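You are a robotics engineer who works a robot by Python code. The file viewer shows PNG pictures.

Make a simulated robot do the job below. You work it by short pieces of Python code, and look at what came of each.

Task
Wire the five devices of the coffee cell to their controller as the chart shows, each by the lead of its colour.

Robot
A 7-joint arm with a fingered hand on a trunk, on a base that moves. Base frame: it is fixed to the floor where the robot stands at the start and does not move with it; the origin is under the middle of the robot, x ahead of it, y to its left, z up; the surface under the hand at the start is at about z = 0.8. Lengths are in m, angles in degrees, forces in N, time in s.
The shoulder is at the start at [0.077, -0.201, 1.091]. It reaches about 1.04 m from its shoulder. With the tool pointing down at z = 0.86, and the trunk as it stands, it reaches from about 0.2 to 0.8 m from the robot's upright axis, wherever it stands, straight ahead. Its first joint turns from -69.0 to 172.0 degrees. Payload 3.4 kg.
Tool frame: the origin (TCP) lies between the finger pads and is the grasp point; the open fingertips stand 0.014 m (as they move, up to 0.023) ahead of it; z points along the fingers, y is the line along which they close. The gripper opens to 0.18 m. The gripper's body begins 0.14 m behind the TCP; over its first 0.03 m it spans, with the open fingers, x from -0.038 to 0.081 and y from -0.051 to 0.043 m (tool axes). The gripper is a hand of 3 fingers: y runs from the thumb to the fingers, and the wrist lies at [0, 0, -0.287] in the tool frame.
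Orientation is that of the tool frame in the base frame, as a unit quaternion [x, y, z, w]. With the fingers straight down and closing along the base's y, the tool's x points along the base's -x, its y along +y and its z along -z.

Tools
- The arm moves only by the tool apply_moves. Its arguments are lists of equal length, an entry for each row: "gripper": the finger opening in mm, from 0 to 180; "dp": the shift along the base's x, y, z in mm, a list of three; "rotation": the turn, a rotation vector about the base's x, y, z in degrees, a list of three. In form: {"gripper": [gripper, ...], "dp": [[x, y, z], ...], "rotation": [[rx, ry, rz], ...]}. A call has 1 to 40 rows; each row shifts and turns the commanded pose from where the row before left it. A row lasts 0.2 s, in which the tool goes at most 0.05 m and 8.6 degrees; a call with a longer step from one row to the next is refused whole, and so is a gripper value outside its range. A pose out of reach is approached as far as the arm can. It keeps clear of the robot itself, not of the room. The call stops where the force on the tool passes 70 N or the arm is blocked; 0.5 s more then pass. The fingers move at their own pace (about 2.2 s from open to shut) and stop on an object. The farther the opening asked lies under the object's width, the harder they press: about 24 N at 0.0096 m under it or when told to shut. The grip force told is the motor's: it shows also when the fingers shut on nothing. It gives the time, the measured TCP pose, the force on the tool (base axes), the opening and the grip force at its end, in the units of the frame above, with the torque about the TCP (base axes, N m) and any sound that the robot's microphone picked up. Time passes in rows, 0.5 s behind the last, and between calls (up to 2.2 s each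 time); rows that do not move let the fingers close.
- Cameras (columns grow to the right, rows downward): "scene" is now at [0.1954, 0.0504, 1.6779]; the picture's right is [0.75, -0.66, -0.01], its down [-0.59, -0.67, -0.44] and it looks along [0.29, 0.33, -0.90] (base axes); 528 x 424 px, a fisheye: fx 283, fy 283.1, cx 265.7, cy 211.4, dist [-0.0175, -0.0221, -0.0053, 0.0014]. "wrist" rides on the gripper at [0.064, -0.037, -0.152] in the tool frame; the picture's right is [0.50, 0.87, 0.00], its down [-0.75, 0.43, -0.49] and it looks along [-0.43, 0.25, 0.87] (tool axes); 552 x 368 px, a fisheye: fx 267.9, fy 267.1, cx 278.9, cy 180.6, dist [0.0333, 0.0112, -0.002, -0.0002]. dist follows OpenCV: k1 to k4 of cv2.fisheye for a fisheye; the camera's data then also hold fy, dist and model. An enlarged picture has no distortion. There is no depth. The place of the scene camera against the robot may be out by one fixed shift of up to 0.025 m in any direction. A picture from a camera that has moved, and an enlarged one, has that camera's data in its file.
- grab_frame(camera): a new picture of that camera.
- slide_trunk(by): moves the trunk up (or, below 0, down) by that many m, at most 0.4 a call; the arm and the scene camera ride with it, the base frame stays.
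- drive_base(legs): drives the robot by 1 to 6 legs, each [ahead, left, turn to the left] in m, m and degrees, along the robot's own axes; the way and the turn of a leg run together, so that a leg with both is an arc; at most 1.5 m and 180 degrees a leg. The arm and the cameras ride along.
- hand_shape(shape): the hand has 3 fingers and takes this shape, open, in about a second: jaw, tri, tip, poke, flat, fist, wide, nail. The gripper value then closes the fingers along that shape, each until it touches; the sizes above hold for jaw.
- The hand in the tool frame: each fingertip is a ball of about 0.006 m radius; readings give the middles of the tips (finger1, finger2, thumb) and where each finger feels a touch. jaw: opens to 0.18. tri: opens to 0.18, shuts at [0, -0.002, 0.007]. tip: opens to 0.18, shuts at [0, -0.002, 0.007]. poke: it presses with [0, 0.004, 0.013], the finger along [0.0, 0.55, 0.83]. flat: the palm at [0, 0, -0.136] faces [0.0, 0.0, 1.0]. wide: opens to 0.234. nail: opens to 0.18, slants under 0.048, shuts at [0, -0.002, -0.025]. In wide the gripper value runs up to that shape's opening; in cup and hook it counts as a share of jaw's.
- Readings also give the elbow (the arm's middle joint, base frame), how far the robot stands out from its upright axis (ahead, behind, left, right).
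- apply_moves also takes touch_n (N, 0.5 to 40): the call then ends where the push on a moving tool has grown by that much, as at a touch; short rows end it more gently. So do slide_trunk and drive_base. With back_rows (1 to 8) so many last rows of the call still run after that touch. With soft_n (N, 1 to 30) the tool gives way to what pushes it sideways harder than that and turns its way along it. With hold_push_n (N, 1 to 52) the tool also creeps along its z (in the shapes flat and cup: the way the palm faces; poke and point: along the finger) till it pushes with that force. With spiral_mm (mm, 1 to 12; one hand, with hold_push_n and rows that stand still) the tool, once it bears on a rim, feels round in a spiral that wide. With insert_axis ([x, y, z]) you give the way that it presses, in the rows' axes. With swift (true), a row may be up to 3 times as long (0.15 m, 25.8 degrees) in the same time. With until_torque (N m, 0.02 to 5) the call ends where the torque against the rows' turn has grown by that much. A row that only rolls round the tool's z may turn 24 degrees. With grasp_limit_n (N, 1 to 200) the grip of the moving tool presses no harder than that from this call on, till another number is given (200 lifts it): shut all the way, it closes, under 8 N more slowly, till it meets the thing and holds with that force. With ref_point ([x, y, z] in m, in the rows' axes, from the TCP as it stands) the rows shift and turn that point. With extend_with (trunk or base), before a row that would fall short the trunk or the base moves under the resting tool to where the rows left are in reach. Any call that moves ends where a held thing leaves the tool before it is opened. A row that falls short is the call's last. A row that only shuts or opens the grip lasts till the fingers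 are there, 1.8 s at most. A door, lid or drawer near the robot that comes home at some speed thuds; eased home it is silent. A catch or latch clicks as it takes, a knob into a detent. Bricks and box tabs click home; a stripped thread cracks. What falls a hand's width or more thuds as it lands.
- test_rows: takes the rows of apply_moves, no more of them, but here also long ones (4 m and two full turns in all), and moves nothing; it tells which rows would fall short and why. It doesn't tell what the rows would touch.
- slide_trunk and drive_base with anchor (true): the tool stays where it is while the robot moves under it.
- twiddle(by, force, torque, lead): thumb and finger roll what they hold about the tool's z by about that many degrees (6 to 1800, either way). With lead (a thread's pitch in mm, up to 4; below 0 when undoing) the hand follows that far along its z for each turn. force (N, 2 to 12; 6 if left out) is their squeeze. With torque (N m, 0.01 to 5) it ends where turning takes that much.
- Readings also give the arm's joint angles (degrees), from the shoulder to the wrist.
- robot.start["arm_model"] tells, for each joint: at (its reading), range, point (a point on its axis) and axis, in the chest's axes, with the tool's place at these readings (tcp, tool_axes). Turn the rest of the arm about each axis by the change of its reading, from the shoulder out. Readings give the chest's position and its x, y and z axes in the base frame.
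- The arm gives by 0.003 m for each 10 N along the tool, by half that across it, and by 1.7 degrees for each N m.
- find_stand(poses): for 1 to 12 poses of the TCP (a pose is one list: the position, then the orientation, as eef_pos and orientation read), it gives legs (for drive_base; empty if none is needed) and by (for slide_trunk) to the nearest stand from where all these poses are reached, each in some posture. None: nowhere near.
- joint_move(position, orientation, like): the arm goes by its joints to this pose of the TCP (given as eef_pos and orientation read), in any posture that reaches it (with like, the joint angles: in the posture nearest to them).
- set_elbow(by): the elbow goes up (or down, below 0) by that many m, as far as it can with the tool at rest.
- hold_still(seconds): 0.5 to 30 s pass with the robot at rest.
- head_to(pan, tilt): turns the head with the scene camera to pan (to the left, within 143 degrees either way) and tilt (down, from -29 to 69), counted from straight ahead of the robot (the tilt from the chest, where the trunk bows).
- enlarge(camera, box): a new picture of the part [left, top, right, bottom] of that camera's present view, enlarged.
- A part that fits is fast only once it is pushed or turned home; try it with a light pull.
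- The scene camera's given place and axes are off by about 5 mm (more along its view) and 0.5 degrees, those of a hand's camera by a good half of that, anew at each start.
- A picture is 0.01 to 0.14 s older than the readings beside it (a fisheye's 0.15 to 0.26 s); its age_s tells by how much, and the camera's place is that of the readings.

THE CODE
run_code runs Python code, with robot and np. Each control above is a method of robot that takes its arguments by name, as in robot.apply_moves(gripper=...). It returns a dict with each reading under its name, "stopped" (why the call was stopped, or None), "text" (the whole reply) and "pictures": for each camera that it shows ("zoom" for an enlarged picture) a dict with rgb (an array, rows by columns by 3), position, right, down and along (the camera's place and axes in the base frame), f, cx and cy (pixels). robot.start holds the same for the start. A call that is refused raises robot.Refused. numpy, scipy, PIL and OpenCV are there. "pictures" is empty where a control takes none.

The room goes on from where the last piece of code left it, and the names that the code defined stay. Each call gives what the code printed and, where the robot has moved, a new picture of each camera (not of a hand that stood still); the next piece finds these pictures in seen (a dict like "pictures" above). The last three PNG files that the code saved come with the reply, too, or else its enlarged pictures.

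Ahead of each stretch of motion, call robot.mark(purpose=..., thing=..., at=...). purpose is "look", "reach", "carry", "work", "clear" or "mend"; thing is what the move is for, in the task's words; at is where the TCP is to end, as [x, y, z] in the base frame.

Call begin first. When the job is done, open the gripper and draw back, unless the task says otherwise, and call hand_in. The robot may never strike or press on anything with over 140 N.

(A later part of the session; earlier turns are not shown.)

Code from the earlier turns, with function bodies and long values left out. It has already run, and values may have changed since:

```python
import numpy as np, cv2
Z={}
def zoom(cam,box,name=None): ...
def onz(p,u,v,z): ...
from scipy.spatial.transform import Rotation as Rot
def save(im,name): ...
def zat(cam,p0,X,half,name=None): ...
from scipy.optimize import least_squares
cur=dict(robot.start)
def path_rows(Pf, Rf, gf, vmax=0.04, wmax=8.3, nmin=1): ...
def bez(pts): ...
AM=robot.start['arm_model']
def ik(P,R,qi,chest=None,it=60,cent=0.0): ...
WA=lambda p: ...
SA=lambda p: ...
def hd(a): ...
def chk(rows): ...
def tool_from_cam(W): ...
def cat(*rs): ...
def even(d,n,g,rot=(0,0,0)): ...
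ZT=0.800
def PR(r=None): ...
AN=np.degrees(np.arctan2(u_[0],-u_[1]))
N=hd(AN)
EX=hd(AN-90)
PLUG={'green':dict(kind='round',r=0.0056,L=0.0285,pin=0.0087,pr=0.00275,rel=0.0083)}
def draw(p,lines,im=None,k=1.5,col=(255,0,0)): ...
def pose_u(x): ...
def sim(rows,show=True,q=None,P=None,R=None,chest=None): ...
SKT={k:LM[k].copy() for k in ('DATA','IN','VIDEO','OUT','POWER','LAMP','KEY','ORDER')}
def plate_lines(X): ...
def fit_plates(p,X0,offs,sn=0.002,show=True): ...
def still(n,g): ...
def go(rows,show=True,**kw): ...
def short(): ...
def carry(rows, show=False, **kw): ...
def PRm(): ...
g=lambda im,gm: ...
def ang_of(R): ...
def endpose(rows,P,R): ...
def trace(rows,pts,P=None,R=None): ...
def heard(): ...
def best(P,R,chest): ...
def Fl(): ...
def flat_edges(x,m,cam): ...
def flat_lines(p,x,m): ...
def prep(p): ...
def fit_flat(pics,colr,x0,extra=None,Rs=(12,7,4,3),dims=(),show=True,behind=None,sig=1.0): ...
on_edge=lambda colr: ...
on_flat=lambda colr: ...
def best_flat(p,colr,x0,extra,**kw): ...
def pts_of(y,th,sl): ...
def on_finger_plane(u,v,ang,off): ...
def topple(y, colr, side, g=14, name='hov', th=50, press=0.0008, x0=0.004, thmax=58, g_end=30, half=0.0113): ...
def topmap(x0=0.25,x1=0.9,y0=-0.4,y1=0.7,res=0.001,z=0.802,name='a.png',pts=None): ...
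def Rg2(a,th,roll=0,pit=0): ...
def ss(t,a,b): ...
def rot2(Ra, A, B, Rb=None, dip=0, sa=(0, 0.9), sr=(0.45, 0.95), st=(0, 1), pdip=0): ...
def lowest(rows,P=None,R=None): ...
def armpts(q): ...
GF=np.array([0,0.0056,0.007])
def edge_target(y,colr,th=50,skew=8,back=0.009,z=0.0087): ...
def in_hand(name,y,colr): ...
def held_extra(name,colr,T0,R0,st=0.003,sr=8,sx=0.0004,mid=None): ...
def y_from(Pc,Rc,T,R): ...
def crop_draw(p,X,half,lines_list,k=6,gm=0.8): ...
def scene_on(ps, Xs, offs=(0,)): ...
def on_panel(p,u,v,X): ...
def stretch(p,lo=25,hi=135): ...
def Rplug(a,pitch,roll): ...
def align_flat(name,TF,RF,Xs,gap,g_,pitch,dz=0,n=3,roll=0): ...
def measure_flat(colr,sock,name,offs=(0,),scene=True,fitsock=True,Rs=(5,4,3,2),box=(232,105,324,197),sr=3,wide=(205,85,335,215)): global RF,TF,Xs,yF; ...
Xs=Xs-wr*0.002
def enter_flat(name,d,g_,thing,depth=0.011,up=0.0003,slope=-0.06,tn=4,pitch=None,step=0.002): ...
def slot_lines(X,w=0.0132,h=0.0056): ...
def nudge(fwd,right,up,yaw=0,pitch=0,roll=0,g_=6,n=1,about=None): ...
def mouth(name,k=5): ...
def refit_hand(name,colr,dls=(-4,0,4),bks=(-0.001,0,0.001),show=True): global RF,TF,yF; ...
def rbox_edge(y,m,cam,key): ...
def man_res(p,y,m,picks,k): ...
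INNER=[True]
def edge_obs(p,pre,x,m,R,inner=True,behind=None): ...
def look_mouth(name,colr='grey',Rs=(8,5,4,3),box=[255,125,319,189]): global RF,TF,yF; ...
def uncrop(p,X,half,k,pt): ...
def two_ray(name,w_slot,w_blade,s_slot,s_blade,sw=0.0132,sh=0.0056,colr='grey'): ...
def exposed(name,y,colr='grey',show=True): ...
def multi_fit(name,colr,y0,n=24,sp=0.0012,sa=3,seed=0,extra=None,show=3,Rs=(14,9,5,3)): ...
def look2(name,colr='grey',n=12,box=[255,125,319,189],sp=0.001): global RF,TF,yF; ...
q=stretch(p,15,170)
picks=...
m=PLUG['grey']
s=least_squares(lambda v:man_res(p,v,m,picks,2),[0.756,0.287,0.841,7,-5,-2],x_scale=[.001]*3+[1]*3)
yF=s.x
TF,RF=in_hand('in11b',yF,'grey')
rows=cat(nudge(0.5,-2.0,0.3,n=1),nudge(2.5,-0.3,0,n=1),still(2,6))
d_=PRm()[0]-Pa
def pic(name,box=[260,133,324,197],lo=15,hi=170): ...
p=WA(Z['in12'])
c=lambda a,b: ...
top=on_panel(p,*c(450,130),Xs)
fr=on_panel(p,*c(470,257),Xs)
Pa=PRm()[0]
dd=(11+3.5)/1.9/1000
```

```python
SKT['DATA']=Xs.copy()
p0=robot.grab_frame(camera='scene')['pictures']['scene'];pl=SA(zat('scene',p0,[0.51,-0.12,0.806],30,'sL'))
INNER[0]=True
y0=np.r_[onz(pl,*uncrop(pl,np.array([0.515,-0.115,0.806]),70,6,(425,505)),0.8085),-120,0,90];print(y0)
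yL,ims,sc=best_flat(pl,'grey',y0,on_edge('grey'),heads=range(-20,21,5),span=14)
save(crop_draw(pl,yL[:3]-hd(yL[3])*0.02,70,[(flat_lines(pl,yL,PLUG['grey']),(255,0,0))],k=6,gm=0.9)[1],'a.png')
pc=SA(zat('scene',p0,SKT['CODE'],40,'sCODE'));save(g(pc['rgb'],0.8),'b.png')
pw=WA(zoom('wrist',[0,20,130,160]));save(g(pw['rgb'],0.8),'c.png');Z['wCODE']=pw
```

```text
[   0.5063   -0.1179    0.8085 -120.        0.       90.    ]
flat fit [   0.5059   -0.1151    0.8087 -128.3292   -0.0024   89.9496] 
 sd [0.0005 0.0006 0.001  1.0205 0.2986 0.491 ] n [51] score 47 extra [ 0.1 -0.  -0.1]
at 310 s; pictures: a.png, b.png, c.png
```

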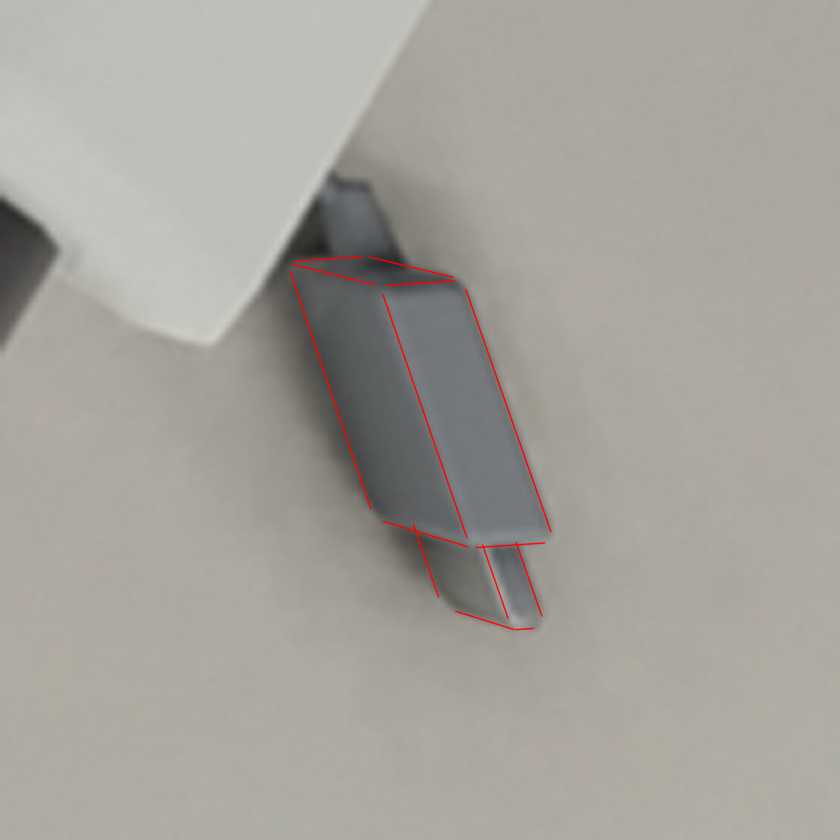

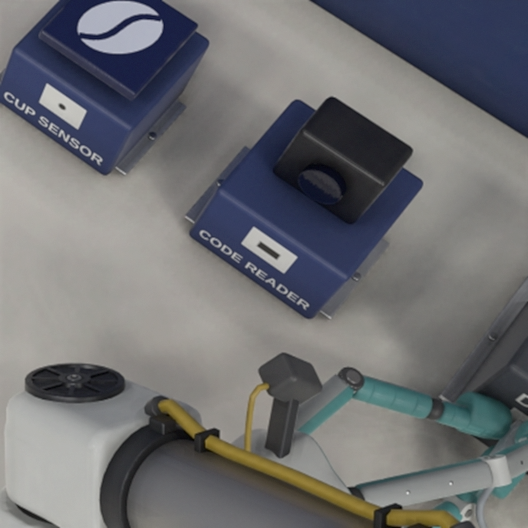

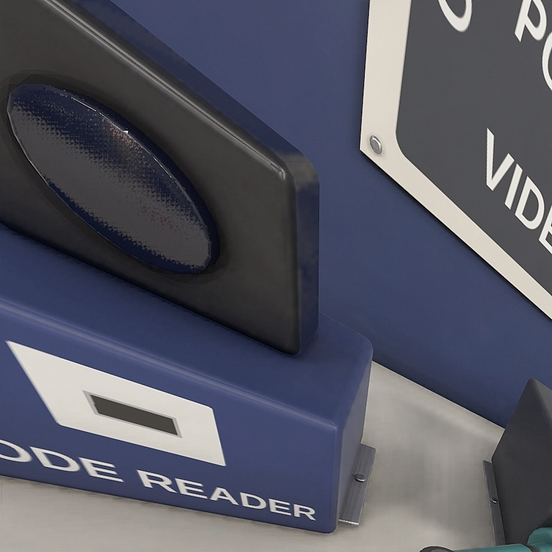

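```python
X1=onz(pc,269,250,0.8416);X2=onz(pw,133,415,0.8416);Xc=onz(pc,62,106,0.8416);print(X1,X2,Xc,X1@N,X2@N,Xc@N)
a=onz(pw,337,533,0.8);b=onz(pw,5,475,0.8);print('CODE front, heading',np.degrees(np.arctan2((b-a)[1],(b-a)[0]))-90,a@N,b@N)
a=onz(pc,315,318,0.8);b=onz(pc,193,237,0.8);print(np.degrees(np.arctan2((b-a)[1],(b-a)[0]))-90)
Xq,_=fit_plates(pw,(X1+X2)/2,[0],sn=0.004)
Pa,Ra=PRm();
def ang2(R):
    # heading, lean, roll, nose-down of a rolled hand, with the heading held at AN
    s=least_squares(lambda v:np.degrees((Rg2(AN,*v).inv()*R).as_rotvec()),[60,-90,13]);return (AN,*s.x)
A0=ang2(Ra);print(A0)
def leave_rolled(g_=24):
    r1=cat(nudge(0.8,0,0.6,pitch=-2.5,g_=g_,about=GF),still(1,g_));return r1
def from_rolled(Pt,Bq,via,g_=20,dip=0,sa=(0.2,0.97),sr=(0.12,0.6),vmax=0.045):
    pre=leave_rolled();Pa,Ra=endpose(pre,*PRm());A0=ang2(Ra)
    rows=path_rows(bez([Pa,*via(Pa,Pt),Pt]),rot2(Ra,A0,Bq,dip=dip,sa=sa,sr=sr,st=(0.1,1)),lambda s:24 if s<0.3 else g_,vmax)
    return cat(pre,rows,still(1,g_))
Pt,Rt=edge_target(yL,'grey',skew=12,z=0.0087+0.018)
via=lambda Pa,Pt:[Pa-N*0.05-EX*0.04+[0,0,0.004],Pa-N*0.14-EX*0.03+[0,0,0.08],Pt+[0,0.08,0.10],Pt+[0,0,0.05]]
rows=from_rolled(Pt,(yL[3]+12,50,0,0),via,dip=12);chk(rows);Q=sim(rows);print(np.round(lowest(rows).min(1)*1000))
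T=trace(rows,np.array([[-0.0165,0.0095,0.007],[-0.024,0.0135,0.0]]))
print('lower finger tip, rel. socket (fwd,right,up)');print(np.round(np.c_[(T[:,0]-Xs)@N,(T[:,0]-Xs)@EX,T[:,0,2]-Xs[2]]*1000)[:12])
```

```text
[0.7342 0.4548 0.8416] [0.7367 0.4552 0.8416] [0.7187 0.6034 0.8416] 0.7762930277672297 0.7787992001061683 0.7757841388884641
CODE front, heading 7.1273682133932965 0.7853271347394962 0.783475496061855
7.898344124694361
socket [0.7367 0.4544 0.8419] n 0.7787 spacing 1.0 rot [-0.05  0.13 -0.44] pts [[15, 14, 15, 15]] med mm 0.006
(np.float64(5.779127148491602), np.float64(63.14748105559667), np.float64(-89.12063105328743), np.float64(14.546899336975747))
29 rows: every row is in reach
err 0.0 max step [2. 4. 3. 6. 4. 5. 7.] 
 min [ 118.   -6. -132.   84. -139.   90.   36.] 
 max [ 132.   42. -116.  117.  -94.  110.  151.] 
 end [ 120.   40. -130.   84.  -94.  110.  151.]
[ 7.  7.  8. 14. 23. 32. 39. 45. 51. 57. 63. 68. 73. 77. 80. 83. 85. 87. 88. 86. 83. 78. 71. 62. 51. 39. 29. 19. 19.]
lower finger tip, rel. socket (fwd,right,up)
[[ -19.    4.  -16.]
 [ -19.    4.  -16.]
 [ -27.   -1.  -15.]
 [ -47.   -9.   -8.]
 [ -69.   -9.   -0.]
 [ -87.   -4.    7.]
 [-100.    1.   12.]
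 [-112.    9.   16.]
 [-122.   17.   21.]
 [-132.   27.   25.]
 [-141.   38.   29.]
 [-150.   51.   33.]]
at 310 s; pictures: scene, wrist
```

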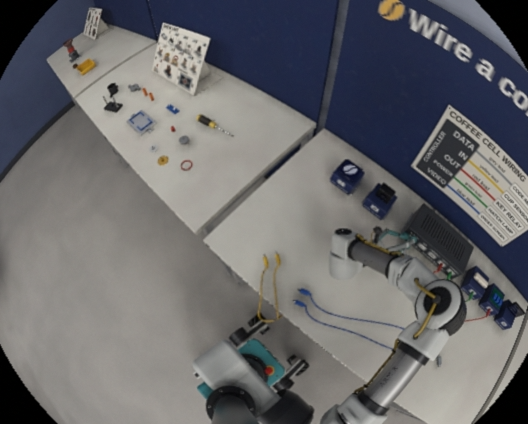

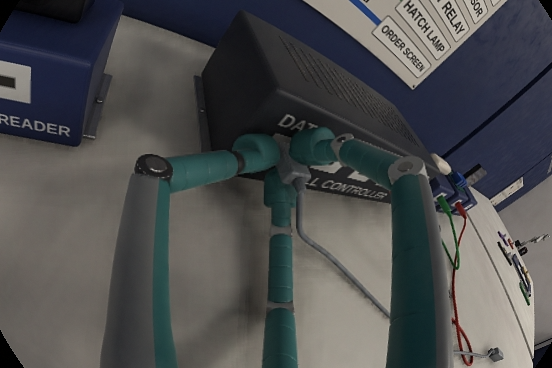

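```python
p=WA(Z['in13'])
picks=[((0,1,-1),[(296,562),(340,680),(393,818)],0.7),((0,-1,1),[(777,570),(843,713)],0.7),((0,1,1),[(395,320),(548,632)],2),
 ((1,1,1),[(395,200),(450,217),(513,239)],0.7),((1,-1,-1),[(425,843),(558,869)],0.7),((2,-1,-1),[(838,762),(765,830)],0.7),
 ((2,-1,1),[(548,690),(425,820)],2.5),((1,1,-1),[(595,678),(825,733)],2.5),('rel',[(712,980)],1.5)]
s=least_squares(lambda v:man_res(p,v,m,picks,2),[0.762,0.287,0.841,7,0,0],x_scale=[.001]*3+[1]*3);print(np.round(s.x,4),np.round(s.fun,1));ySeat=s.x
print('face of the seated plug',ySeat[:3]-pose_u(ySeat)[0]*m['pin'],'n',(ySeat[:3]-pose_u(ySeat)[0]*m['pin'])@N);in_hand('in13',ySeat,'grey')
SKT['CODE']=Xq.copy();SKT['CUP']=Xc+N*0.0025
def leave_rolled(g_=24):
    return cat(even([0,0,0.0004],1,18),nudge(-3,-0.5,0.5,pitch=-2.5,g_=g_,about=GF))
via=lambda Pa,Pt:[Pa-N*0.04-EX*0.07+[0,0,0.0],Pa-N*0.15-EX*0.05+[0,0,0.09],Pt+[0,0.08,0.10],Pt+[0,0,0.05]]
rows=from_rolled(Pt,(yL[3]+12,50,0,0),via,dip=12);ok=chk(rows);Q=sim(rows);print(np.round(lowest(rows).min(1)*1000))
T=trace(rows,np.array([[-0.0165,0.0095,0.007],[-0.024,0.0135,0.0]]))
print(np.round(np.c_[(T[:,0]-Xs)@N,(T[:,0]-Xs)@EX,T[:,0,2]-Xs[2]]*1000)[:12].tolist())
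```

```text
[ 0.7648  0.2879  0.8406  6.5763 -2.8903  0.7497] [ 0.9 -0.3 -0.6  0.8 -0.3 -3.2  1.3  0.2  0.5 -0.9  0.6  0.1  0.6 -0.8  0.4  0.6  0.8  0.4  0.2 -1.5]
face of the seated plug [0.7559 0.2868 0.841 ] n 0.7809603046068848
lean 62.2 skew 11.6 roll skew -0.3 pinch from rear 14.3 off the axis 1.4 -3.1
30 rows: every row is in reach
err 0.0 max step [2. 4. 3. 6. 4. 4. 7.] 
 min [ 117.   -7. -133.   84. -140.   91.   35.] 
 max [ 133.   42. -116.  117.  -94.  110.  152.] 
 end [ 121.   40. -130.   84.  -94.  110.  152.]
[ 3.  7.  8. 12. 22. 31. 39. 45. 51. 57. 63. 69. 74. 78. 81. 84. 87. 89. 90. 90. 87. 83. 78. 71. 62. 50. 38. 28. 19. 19.]
[[-19.0, 4.0, -16.0], [-23.0, 3.0, -16.0], [-29.0, -5.0, -15.0], [-45.0, -19.0, -10.0], [-67.0, -24.0, -1.0], [-86.0, -22.0, 7.0], [-99.0, -17.0, 12.0], [-111.0, -11.0, 17.0], [-122.0, -3.0, 21.0], [-132.0, 7.0, 26.0], [-141.0, 18.0, 30.0], [-150.0, 30.0, 34.0]]
at 310 s; pictures: scene, wrist
```

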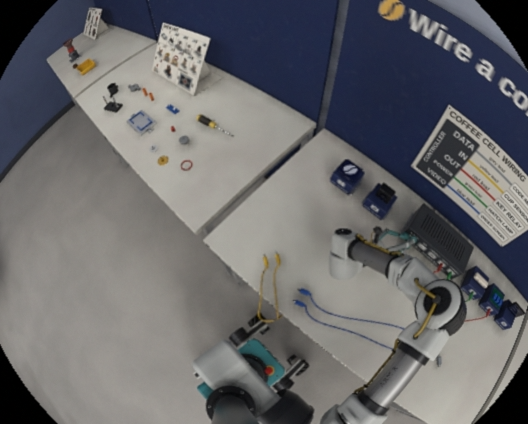

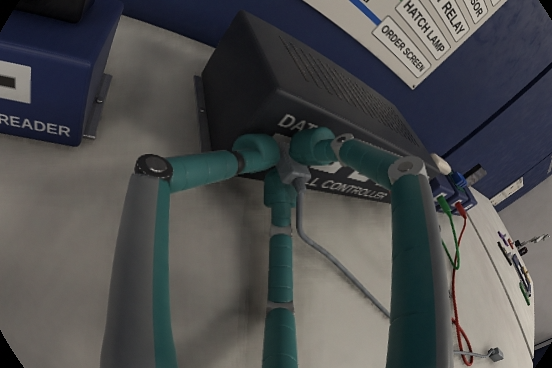

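```python
r1={k:v[:4] for k,v in rows.items()}
robot.mark(purpose="reach",thing="second grey plug (after letting go of the first)",at=list(Pt))
if ok:
    go(rows,False);short();print(cur['joint angles'],heard())
    Z['hov']=zoom('wrist',[240,115,350,225]);INNER[0]=True
    yH,ims,sc=best_flat(WA(Z['hov']),'grey',yL,on_edge('grey'),heads=range(-6,7,3),span=70);save(ims[0],'a.png')
    p0=robot.grab_frame(camera='scene')['pictures']['scene'];save(g(zat('scene',p0,Xs-N*0.02,40)['rgb'],0.8),'b.png')
```

```text
t 316.6 P [0.5228, -0.0923, 0.8347] F [-0.1, 0.3, 1.2] open 0.0201 grip 0.0 tips [[14.0, 7.4, 7.0], [-13.9, 7.7, 7.1], [-0.2, -15.4, 7.2]] ['touch: [-, [-0.0125, 0.0114, 0.0103], -]'] 
[120.9, 40.2, -129.1, 85.3, -94.0, 111.2, 152.7] []
flat fit [   0.509    -0.1172    0.8074 -127.8432   -0.1752   90.153 ] 
 sd [0.0001 0.0004 0.0005 0.2582 0.2765 0.351 ] n [187] score 152 extra [-1.1 -0.6  0.3]
at 317 s; pictures: scene, wrist, a.png, b.png
```

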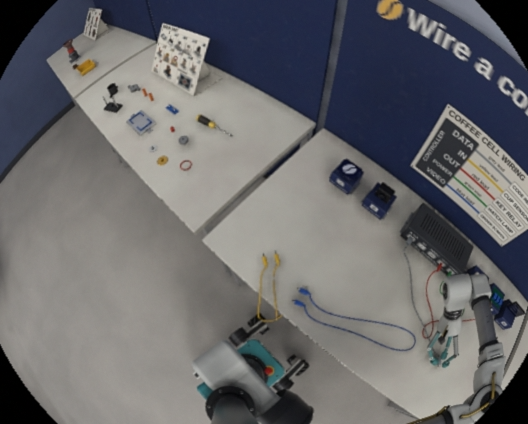

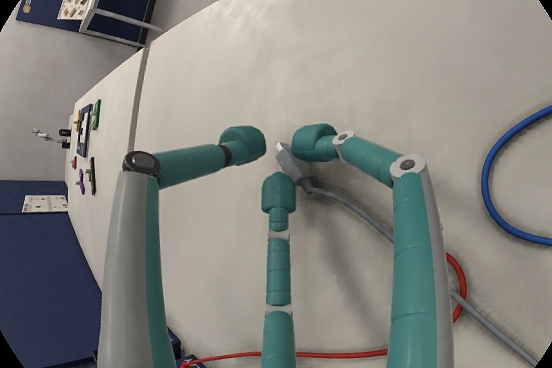

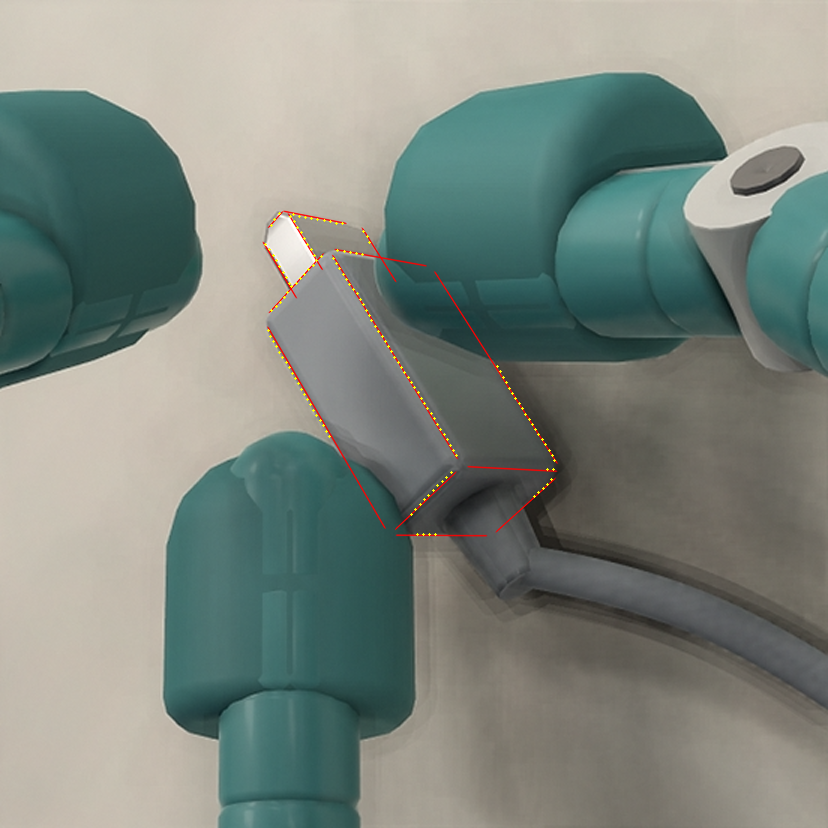

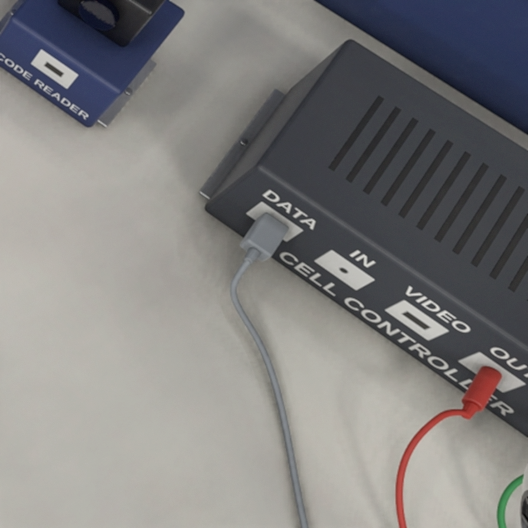

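```python
def pinch_edge(colr,yH,skew=12,back=0.008,z=0.0087,left=0.0012,g0=20,g1=16,g2=6,lim=5,th=50,name='hov',thing=None,lift=0.0):
    global TF,RF,yF
    Pc,Rc=tool_from_cam(Z[name]);Pt,Rt=edge_target(yH,colr,th,skew,back,z);Pt=Pt+np.cross([0,0,1],hd(yH[3]))*left
    rv=np.degrees((Rt*Rc.inv()).as_rotvec());d=Pt-Pc;print('shift',np.round(d*1000,1),'turn',np.round(rv,1))
    n=max(1,int(np.ceil(np.linalg.norm(rv)/7)))
    rows=cat(even([d[0],d[1],lift],n,g0,rv),even([0,0,(d[2]-lift)*0.65],2,g0),even([0,0,(d[2]-lift)*0.35],1,g1),still(3,g2))
    robot.mark(purpose="reach",thing=thing or f"{colr} plug",at=list(Pt))
    go(rows,False,grasp_limit_n=lim);short()
    Z['closed']=zoom('wrist',[245,118,325,198]);INNER[0]=False
    y0=yH.copy();y0[3]+=skew*0.3
    yF=multi_fit('closed',colr,y0,n=14,extra=lambda v,u:[(v[2]-ZT-PLUG[colr]['w']/2)/0.0015,v[4]/1.0,(v[5]-90)/1.5]);TF,RF=in_hand('closed',yF,colr)
    q=stretch(WA(Z['closed']),10,200);save(draw(q,flat_lines(q,yF,PLUG[colr]),k=1.5),'a.png')
pinch_edge('grey',yH,thing="second grey plug")
```

```text
shift [  5.2  -1.9 -16.5] turn [-0.3 -0.   0.5]
 t 318.7 P [0.5264, -0.0937, 0.8162] F [-0.6, 0.6, 1.5] open 0.0147 grip 5.2 tips [[10.7, 5.8, 6.9], [-10.2, 4.9, 7.3], [-0.6, -12.2, 6.0]] ['mean force: [-0.09, -0.03, 0.94]', 'touch: [[0.0062, 0.0049, 0.0065], [-0.0059, 0.0047, 0.0057], [0.0002, -0.0081, 0.0088]]'] 
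75 [   0.5104   -0.1144    0.8118 -123.439    -0.0173   90.1768]
69 [   0.5104   -0.1172    0.8092 -122.9854   -0.5428   88.4588]
64 [   0.5104   -0.1172    0.8092 -122.9784   -0.5802   88.4275]
lean 50.2 skew 7.5 roll skew 0.5 pinch from rear 11.0 off the axis -2.9 -2.9
at 319 s; pictures: scene, wrist, a.png
```

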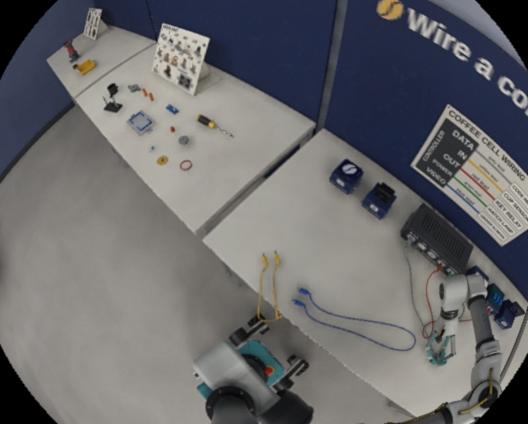

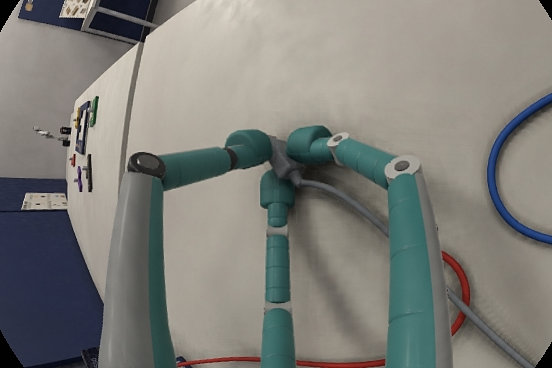

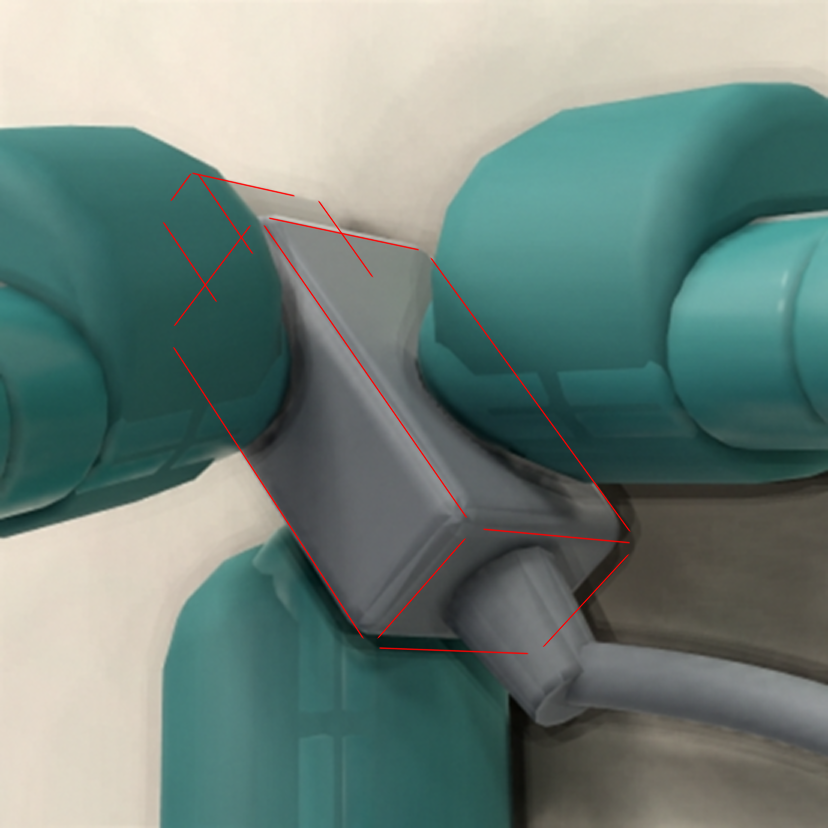

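```python
yF=fit_flat([WA(Z['closed'])],'grey',np.array([0.5104,-0.1172,0.8092,-122.9854,-0.5428,88.4588]),lambda v,u:[(v[2]-ZT-0.0088)/0.0007,v[4]/1.0,(v[5]-90)/1.0],Rs=(3,2))[0];TF,RF=in_hand('closed',yF,'grey')
def carry_rolled(X,via,lean=58,pit=13,gap=0.018,dip=12,g_=6,sr=(0.45,0.95),sa=(0,0.9),vmax=0.04,dyaw=0,L=0.0275):
    Pa,Ra=PRm();a0,t0,_=ang_of(Ra);Bq=(AN+dyaw,lean,-90,pit);Rb=Rg2(*Bq);Pt=X-N*(L+gap)+[0,0,0.006]-Rb.apply(GF)
    return cat(path_rows(bez([Pa,*via(Pa,Pt),Pt]),rot2(Ra,(a0,t0,0,0),Bq,dip=dip,sr=sr,sa=sa),lambda s:g_,vmax),still(1,g_)),Pt
via=lambda Pa,Pt:[Pa+[0,0.02,0.16],np.array([0.36,0.25,1.10]),Pt-N*0.25+[0,0.05,0.12],Pt-N*0.08+[0,0,0.015]]
rows,Pt=carry_rolled(SKT['CODE'],via);ok=chk(rows);Q=sim(rows);print(np.round(lowest(rows).min(1)*1000))
T=trace(rows,GF[None])[:,0];print(np.round(T[::3],3).tolist());print('cord span',np.round(np.linalg.norm(T-(SKT['DATA']-N*0.036),axis=1),2))
print('end joints',np.round(armpts(Q[-1])[0],3).tolist())
rr=cat(rows,even(N*0.04+[0,0,-0.008],2,6,EX*-2.5));chk(rr);Q=sim(rr)
```

```text
flat fit [   0.5104   -0.1172    0.8092 -123.0128   -0.5109   88.42  ] 
 sd [0.     0.0002 0.0002 0.1916 0.3526 0.2806] n [75] score 67 extra [ 0.5 -0.5 -1.6]
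lean 50.7 skew 7.1 roll skew -1.2 pinch from rear 8.7 off the axis -0.5 -1.6
30 rows: every row is in reach
err 0.0275 max step [5. 5. 2. 5. 9. 3. 9.] 
 min [ 108.  -23. -129.   71. -139.   99.   27.] 
 max [ 147.   42. -111.  113.  -74.  114.  151.] 
 end [ 108.  -23. -121.   71. -139.  105.   27.]
[ 10.  29.  55.  85. 110. 131. 147. 161. 170. 177. 179. 179. 174. 166. 157. 147. 136. 126. 114. 101.  89.  77.  65.  52.  38.  26.  16.  10.   8.   8.]
[[0.526, -0.093, 0.818], [0.51, -0.048, 0.892], [0.48, 0.049, 0.954], [0.46, 0.162, 0.983], [0.461, 0.278, 0.981], [0.484, 0.355, 0.959], [0.519, 0.401, 0.931], [0.563, 0.429, 0.903], [0.617, 0.444, 0.874], [0.682, 0.449, 0.85]]
cord span [0.42 0.42 0.41 0.4  0.38 0.37 0.35 0.34 0.33 0.32 0.31 0.3  0.29 0.29 0.28 0.27 0.27 0.26 0.25 0.24 0.23 0.22 0.21 0.2  0.19 0.18 0.17 0.17 0.17 0.17]
end joints [[0.076, 0.199, 1.092], [0.075, 0.124, 1.092], [0.181, 0.169, 1.105], [0.419, 0.299, 1.119], [0.454, 0.402, 1.074], [0.437, 0.586, 0.904], [0.485, 0.561, 0.894]]
32 rows: every row is in reach
err 0.0275 max step [5. 5. 2. 5. 9. 3. 9.] 
 min [ 106.  -23. -129.   63. -140.   99.   21.] 
 max [ 147.   42. -111.  113.  -74.  114.  151.] 
 end [ 106.  -23. -120.   63. -140.   99.   21.]
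at 319 s; pictures: scene, wrist
```

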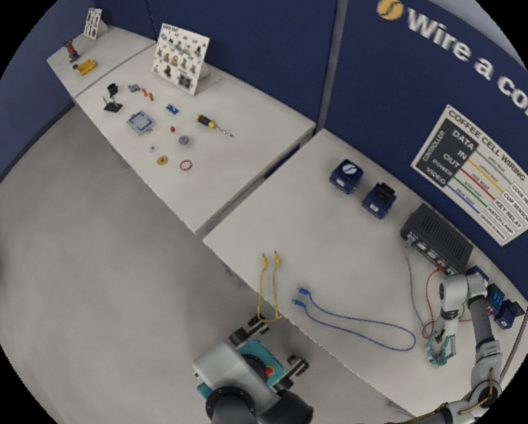

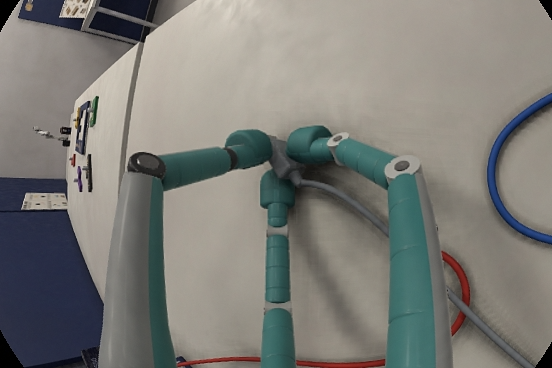

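```python
def sim_err(rows):
    P,R=PR();q=np.array(cur['joint angles'],float);o=[]
    for d,r_ in zip(rows['dp'],rows['rotation']):
        P=P+np.array(d)/1000;R=Rot.from_rotvec(np.radians(r_))*R;q,e=ik(P,R,q,None,it=20,cent=0.05);o.append((round(e*1000),*np.round(q).astype(int)))
    return np.array(o)
print(sim_err(rr)[::2])
for lean in (58,62,66):
    R=Rg2(AN,lean,-90,14.5);P=SKT['CODE']-N*0.014-R.apply(GF);print(lean,best(P,R,None))
print([ (j['range']) for j in AM['joints']] if 'joints' in AM else AM.keys())
print(robot.test_rows(**rr)['text'])
```

```text
[[   0  120   40 -129   84  -95  110  151]
 [   0  127   41 -128   91  -93  110  149]
 [   0  135   39 -128  101  -87  110  149]
 [   0  142   33 -126  109  -81  108  149]
 [   0  146   25 -122  112  -75  104  148]
 [   0  148   15 -117  113  -73  100  145]
 [   0  147    6 -112  109  -74   98  138]
 [   0  144   -3 -112  100  -75   98  122]
 [   0  141  -12 -114   91  -77  100  105]
 [   0  137  -19 -116   83  -82  103   88]
 [   8  130  -23 -116   77  -93  108   73]
 [  22  120  -23 -114   74 -110  114   57]
 [  19  113  -23 -115   74 -126  114   42]
 [   9  109  -23 -119   74 -137  110   29]
 [   0  108  -23 -120   71 -139  105   27]
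 [   0  107  -23 -120   68 -140  102   24]]
58 (np.float64(5.646025421931263), array([  99.997 ,  -17.354 , -127.3801,   80.1943,   36.7942, -107.2374, -142.8537]))
62 (np.float64(8.159214287338402), array([ 101.5191,  -14.8408, -127.8131,   85.2618,   34.5596, -105.3294, -141.4847]))
66 (np.float64(10.829910625215291), array([ 64.4342,  -5.8709, -70.2314,  89.3575, 150.4339, 104.1701, -22.4514]))
dict_keys(['at', 'range', 'point', 'axis', 'slides', 'tcp', 'tool_axes'])
every row is in reach
fingertips at the last pose, as now bent (base frame): [[0.734, 0.453, 0.851], [0.729, 0.453, 0.83], [0.738, 0.469, 0.838]]
at 319 s; pictures: scene, wrist
```

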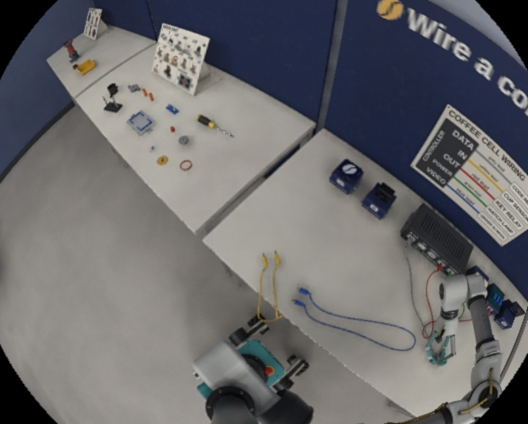

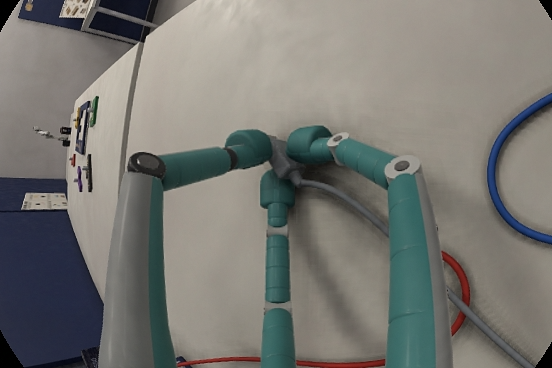

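```python
via=lambda Pa,Pt:[Pa+[0,0.02,0.15],np.array([0.40,0.2,1.06]),Pt-N*0.2+[0,-0.03,0.10],Pt-N*0.07+[0,-0.005,0.015]]
rows,Pt=carry_rolled(SKT['CODE'],via,lean=60,dip=8,sr=(0.5,0.97),sa=(0,0.85));ok=chk(rows);print(sim_err(rows)[::2]);print(np.round(lowest(rows).min(1)*1000))
T=trace(rows,GF[None])[:,0];print(np.round(T[::3],3).tolist())
```

```text
29 rows: every row is in reach
[[   0  120   39 -129   84  -95  110  151]
 [   0  126   40 -129   91  -93  111  149]
 [   0  135   38 -128  102  -89  110  148]
 [   0  141   31 -126  110  -85  107  148]
 [   0  144   22 -122  115  -82  103  146]
 [   0  145   13 -117  117  -83   99  142]
 [   0  144    6 -113  115  -88   95  134]
 [   0  141   -1 -113  108  -90   95  119]
 [   0  138   -8 -114  101  -93   96  103]
 [   0  134  -14 -116   94  -97   97   88]
 [   0  130  -19 -118   89 -104  100   73]
 [   0  124  -22 -120   85 -114  102   59]
 [   3  116  -23 -121   79 -127  105   42]
 [   0  111  -23 -122   75 -136  105   30]
 [   0  109  -22 -121   74 -139  104   29]]
[ 10.  29.  54.  83. 107. 125. 139. 149. 155. 158. 157. 153. 145. 137. 127. 118. 108.  99.  87.  77.  66.  56.  46.  34.  23.  15.  10.   8.   8.]
[[0.526, -0.093, 0.818], [0.513, -0.049, 0.89], [0.49, 0.051, 0.946], [0.483, 0.165, 0.965], [0.5, 0.275, 0.953], [0.528, 0.342, 0.93], [0.562, 0.385, 0.907], [0.601, 0.416, 0.884], [0.651, 0.44, 0.861], [0.691, 0.45, 0.848]]
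at 319 s; pictures: scene, wrist
```

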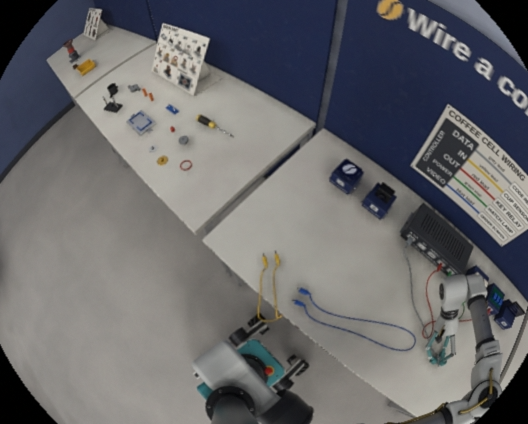

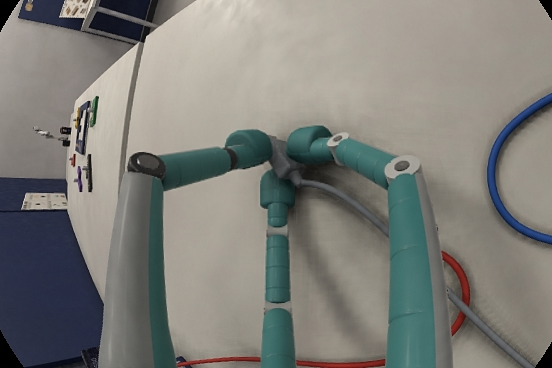

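```python
robot.mark(purpose="carry",thing="second grey plug to the CODE READER, turned level on the way",at=list(Pt))
s=carry(rows);short();print(s,cur['joint angles'],cur['chest position'])
Xs=SKT['CODE'].copy()
Z['prew']=zoom('wrist',[205,85,335,215]);Xs,_=fit_plates(WA(Z['prew']),Xs,[0])
pic('pre',box=[256,128,320,192])
save(draw(WA(Z['prew']),plate_lines(Xs),col=(0,120,255)),'b.png')
```

```text
t 325.1 P [0.6871, 0.4579, 0.8496] F [0.1, 0.4, -1.0] open 0.0137 grip 3.2 tips [[11.0, 4.8, 7.2], [-10.5, 5.8, 7.0], [-0.5, -11.2, 5.8]] ['touch: [[0.0053, 0.0056, 0.0065], [-0.0061, 0.0049, 0.0055], [-0.0001, -0.0061, 0.0092]]'] 
ok [111.7, -23.3, -123.2, 74.8, -134.7, 102.7, 30.7] [0.062, 0.3282, 1.0966]
socket [0.7365 0.456  0.8416] n 0.7786 spacing 1.0 rot [-0.03  0.38 -0.09] pts [[13, 15, 15, 0]] med mm 0.01
at 325 s; pictures: scene, wrist, a.png, c.png, b.png
```

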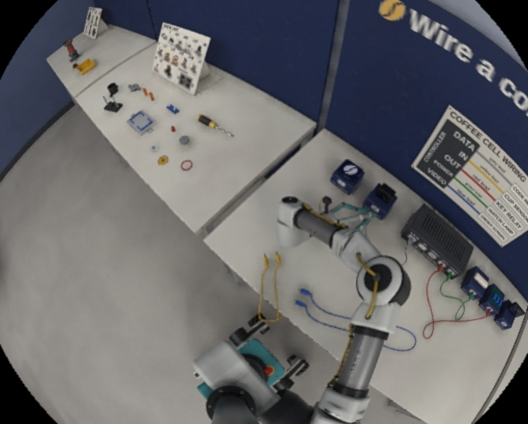

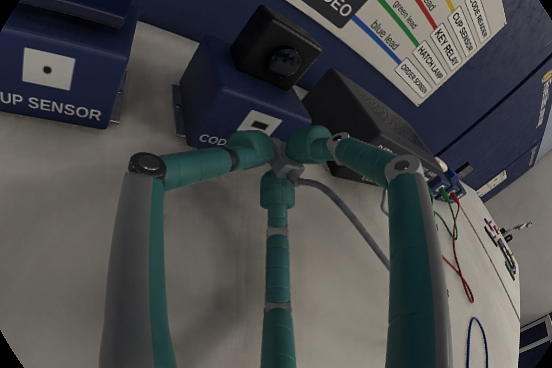

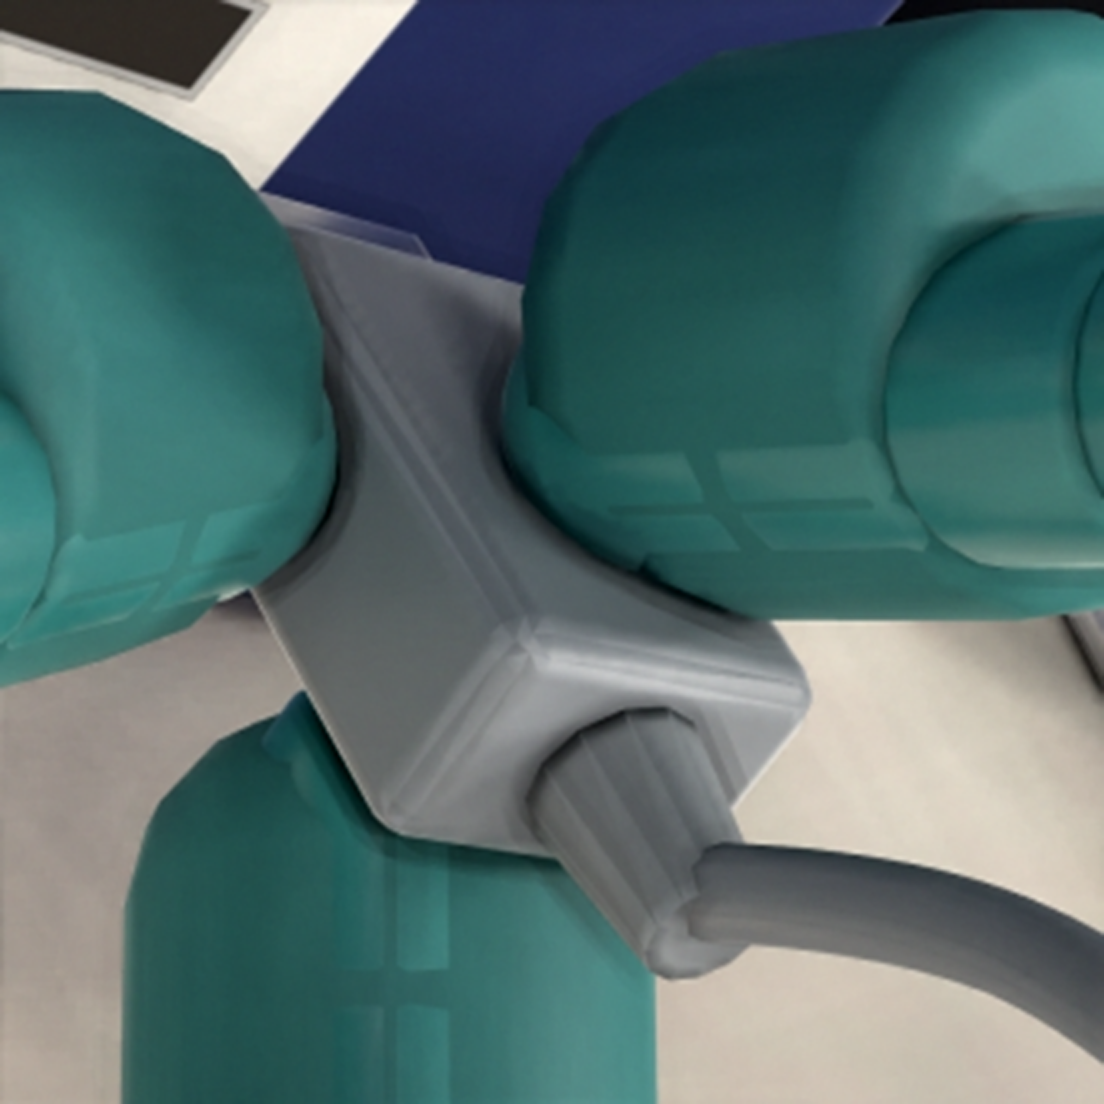

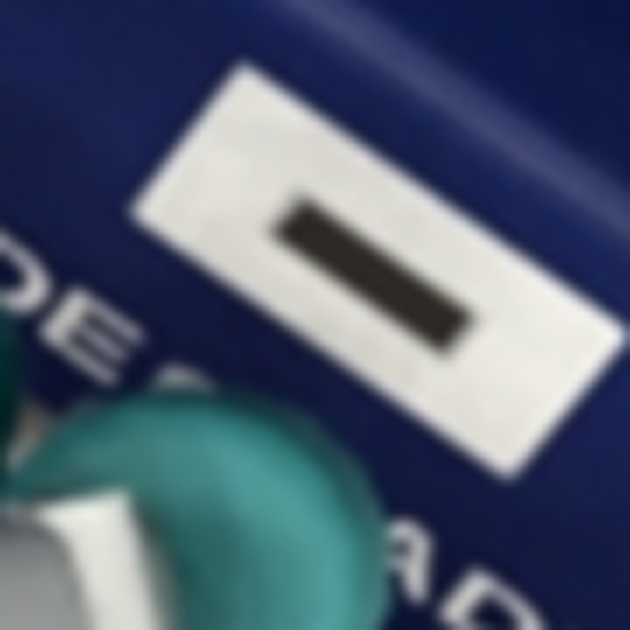

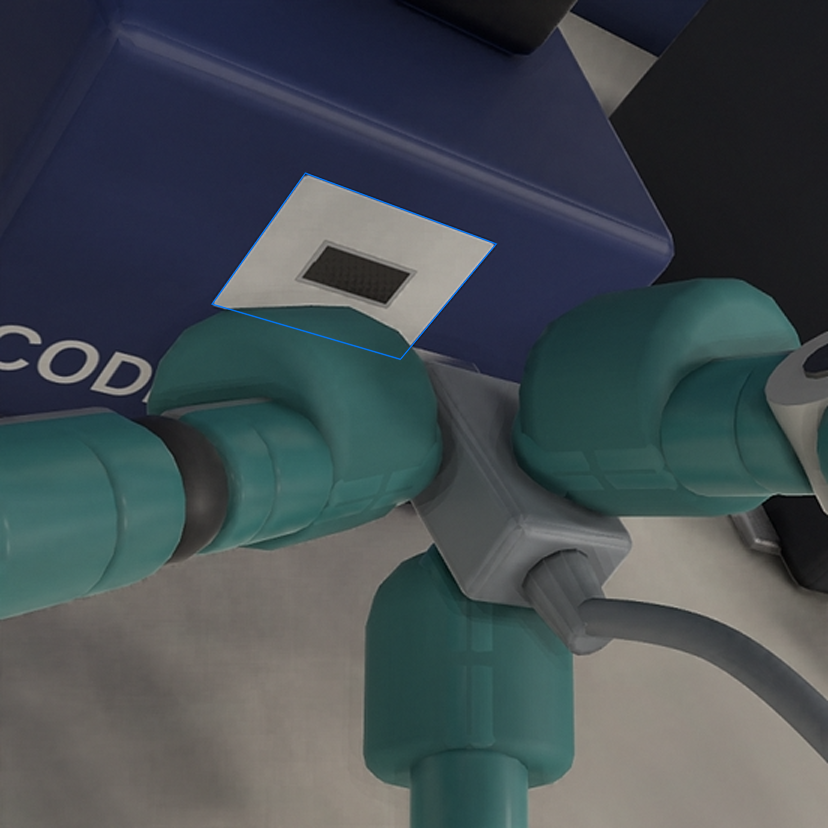

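```python
def man_fit(name,colr,picks,y0=None,k=2):
    global TF,RF,yF
    p=WA(Z[name]);m=PLUG[colr];Pc,Rc=tool_from_cam(Z[name]);y0=y_from(Pc,Rc,TF,RF) if y0 is None else y0
    s=least_squares(lambda v:man_res(p,v,m,picks,k),y0,x_scale=[.001]*3+[1]*3,loss='soft_l1');yF=s.x;print(np.round(yF,4),np.round(s.fun,1))
    TF,RF=in_hand(name,yF,colr);d=Xs-yF[:3];print('to go: fwd,right,up',np.round([d@N*1000,d@EX*1000,d[2]*1000],2),'yaw err',round(yF[3]-AN,1),'pitch',round(yF[4],1),'roll',round(yF[5],1))
    q=stretch(p,15,170);save(draw(q,flat_lines(q,yF,m)+slot_lines(Xs,*SLOT[colr]),k=1.5),'a.png');return d
SLOT={'grey':(0.0132,0.0056),'blue':(0.0152,0.0056)}
def PK(lb=None,rt=None,tl=None,ft=None,rb=None,rr=None,rl=None,rtop=None,btip=None,bright=None,rel=None,srel=1.5):
    o=[((0,1,-1),lb,0.7),((0,-1,1),rt,0.7),((0,1,1),tl,2),((1,1,1),ft,0.7),((1,-1,-1),rb,0.7),((2,-1,-1),rr,0.7),((2,-1,1),rl,2.5),((1,1,-1),rtop,2.5),('btip2',btip,0.9),('bright',bright,0.7),('rel',rel,srel)]
    return [t for t in o if t[1]]
_man_res=man_res
def man_res(p,y,m,picks,k):
    r=list(_man_res(p,y,m,[t for t in picks if t[0]!='btip2'],k))
    for t in picks:
        if t[0]=='btip2':
            y2=np.array(y,float);y2[:3]-=pose_u(y)[0]*0.00135;r+=list(_man_res(p,y2,m,[('btip',t[1],t[2])],k))
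    return np.array(r)
d=man_fit('pre','grey',PK(lb=[(253,595),(305,690),(378,815)],rt=[(773,622),(805,675)],tl=[(345,355),(510,610)],ft=[(300,230),(430,260),(520,284)],rb=[(410,838),(550,858)],rr=[(806,715),(737,803)],rl=[(512,655),(398,808)],rtop=[(555,645),(790,690)],btip=[(265,193),(414,234)],bright=[(418,237),(431,258)],rel=[(700,932)],srel=3))
Xu,_=fit_plates(WA(zoom('wrist',[0,15,130,145])),SKT['CUP'],[0],sn=0.003)
sq=scene_on(Z['spre'],Xs);q=stretch(sq,20,170);raw,im=crop_draw(q,yF[:3]-N*0.005,55,[(plate_lines(Xs),(0,120,255)),(flat_lines(q,yF,PLUG['grey']),(255,0,0))],k=5,gm=1);save(np.hstack([raw,im]),'c.png')
```

```text
Traceback (most recent call last):
  File "code227", line 4, in man_fit
    s=least_squares(lambda v:man_res(p,v,m,picks,k),y0,x_scale=[.001]*3+[1]*3,loss='soft_l1');yF=s.x;print(np.round(yF,4),np.round(s.fun,1))
  File "code227", line 4, in <lambda>
    s=least_squares(lambda v:man_res(p,v,m,picks,k),y0,x_scale=[.001]*3+[1]*3,loss='soft_l1');yF=s.x;print(np.round(yF,4),np.round(s.fun,1))
                             ~~~~~~~^^^^^^^^^^^^^^^
  File "code227", line 13, in man_res
    r=list(_man_res(p,y,m,[t for t in picks if t[0]!='btip2'],k))
           ~~~~~~~~^^^^^^^^^^^^^^^^^^^^^^^^^^^^^^^^^^^^^^^^^^^^^
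  File "code199", line 13, in man_res
    a,b=proj(p,E);d=(b-a)/np.linalg.norm(b-a);r+=list(((pts-a)@[-d[1],d[0]])/sg)
                                                                 ~^^^
IndexError: invalid index to scalar variable.
at 325 s; pictures: none, as the robot has not moved
```

```python
Pc,Rc=tool_from_cam(Z['pre']);y0=y_from(Pc,Rc,TF,RF);print(y0,TF)
print([e[3] for e in flat_edges(y0,PLUG['grey'],np.array(WA(Z['pre'])['position']))])
```

```text
[ 0.717   0.4576  0.8471 15.0195 -6.0468  1.2346] [ 0.005  -0.0121  0.0278]
[(0, 1, 1), (0, 1, -1), (0, -1, 1), (1, 1, 1), (1, 1, -1), (1, -1, -1), (2, 1, 1), (2, -1, 1), (2, -1, -1), (0, 1, 1), (0, 1, -1), (0, -1, 1), (1, 1, 1), (2, 1, 1)]
at 325 s; pictures: none, as the robot has not moved
```

```python
def man_fit(name,colr,picks,y0=None,k=2):
    global TF,RF,yF
    p=WA(Z[name]);m=PLUG[colr];Pc,Rc=tool_from_cam(Z[name]);y0=y_from(Pc,Rc,TF,RF) if y0 is None else np.array(y0,float);sc=np.array([.001]*3+[1]*3)
    s=least_squares(lambda v:man_res(p,y0+v*sc,m,picks,k),np.zeros(6),bounds=(-15,15));s=least_squares(lambda v:man_res(p,y0+v*sc,m,picks,k),s.x,bounds=(-15,15),loss='soft_l1');yF=y0+s.x*sc;print(np.round(yF,4),np.round(s.fun,1))
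    TF,RF=in_hand(name,yF,colr);d=Xs-yF[:3];print('to go: fwd,right,up',np.round([d@N*1000,d@EX*1000,d[2]*1000],2),'yaw err',round(yF[3]-AN,1),'pitch',round(yF[4],1),'roll',round(yF[5],1))
    q=stretch(p,15,170);save(draw(q,flat_lines(q,yF,m)+slot_lines(Xs,*SLOT[colr]),k=1.5),'a.png');return d
d=man_fit('pre','grey',PK(lb=[(253,595),(305,690),(378,815)],rt=[(773,622),(805,675)],tl=[(345,355),(510,610)],ft=[(300,230),(430,260),(520,284)],rb=[(410,838),(550,858)],rr=[(806,715),(737,803)],rl=[(512,655),(398,808)],rtop=[(555,645),(790,690)],btip=[(265,193),(414,234)],bright=[(418,237),(431,258)],rel=[(700,932)],srel=3))
Xu,_=fit_plates(WA(zoom('wrist',[0,15,130,145])),SKT['CUP'],[0],sn=0.003)
sq=scene_on(Z['spre'],Xs);q=stretch(sq,20,170);raw,im=crop_draw(q,yF[:3]-N*0.005,55,[(plate_lines(Xs),(0,120,255)),(flat_lines(q,yF,PLUG['grey']),(255,0,0))],k=5,gm=1);save(np.hstack([raw,im]),'c.png')
```

```text
[ 0.7177  0.4536  0.8458  5.562  -8.4662 -2.3814] [-0.2 -0.3  2.4  0.9 -0.7 -0.2  2.3 -0.5  1.3  0.3 -0.5 -1.1 -0.1 -1.1  0.2 -0.8  0.9  0.3 -0.4 -0.2  0.6 -0.8  0.1  1.6]
lean 60.1 skew 4.9 roll skew -2.6 pinch from rear 8.9 off the axis -0.8 -1.5
to go: fwd,right,up [18.95 -0.44 -4.21] yaw err -0.2 pitch -8.5 roll -2.4
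socket [0.719  0.6038 0.8424] n 0.7761 spacing 1.0 rot [-0.04  0.05 -0.27] pts [[15, 15, 15, 15]] med mm 0.01
head picture shift px [-1.6  4.4]
at 325 s; pictures: a.png, c.png
```

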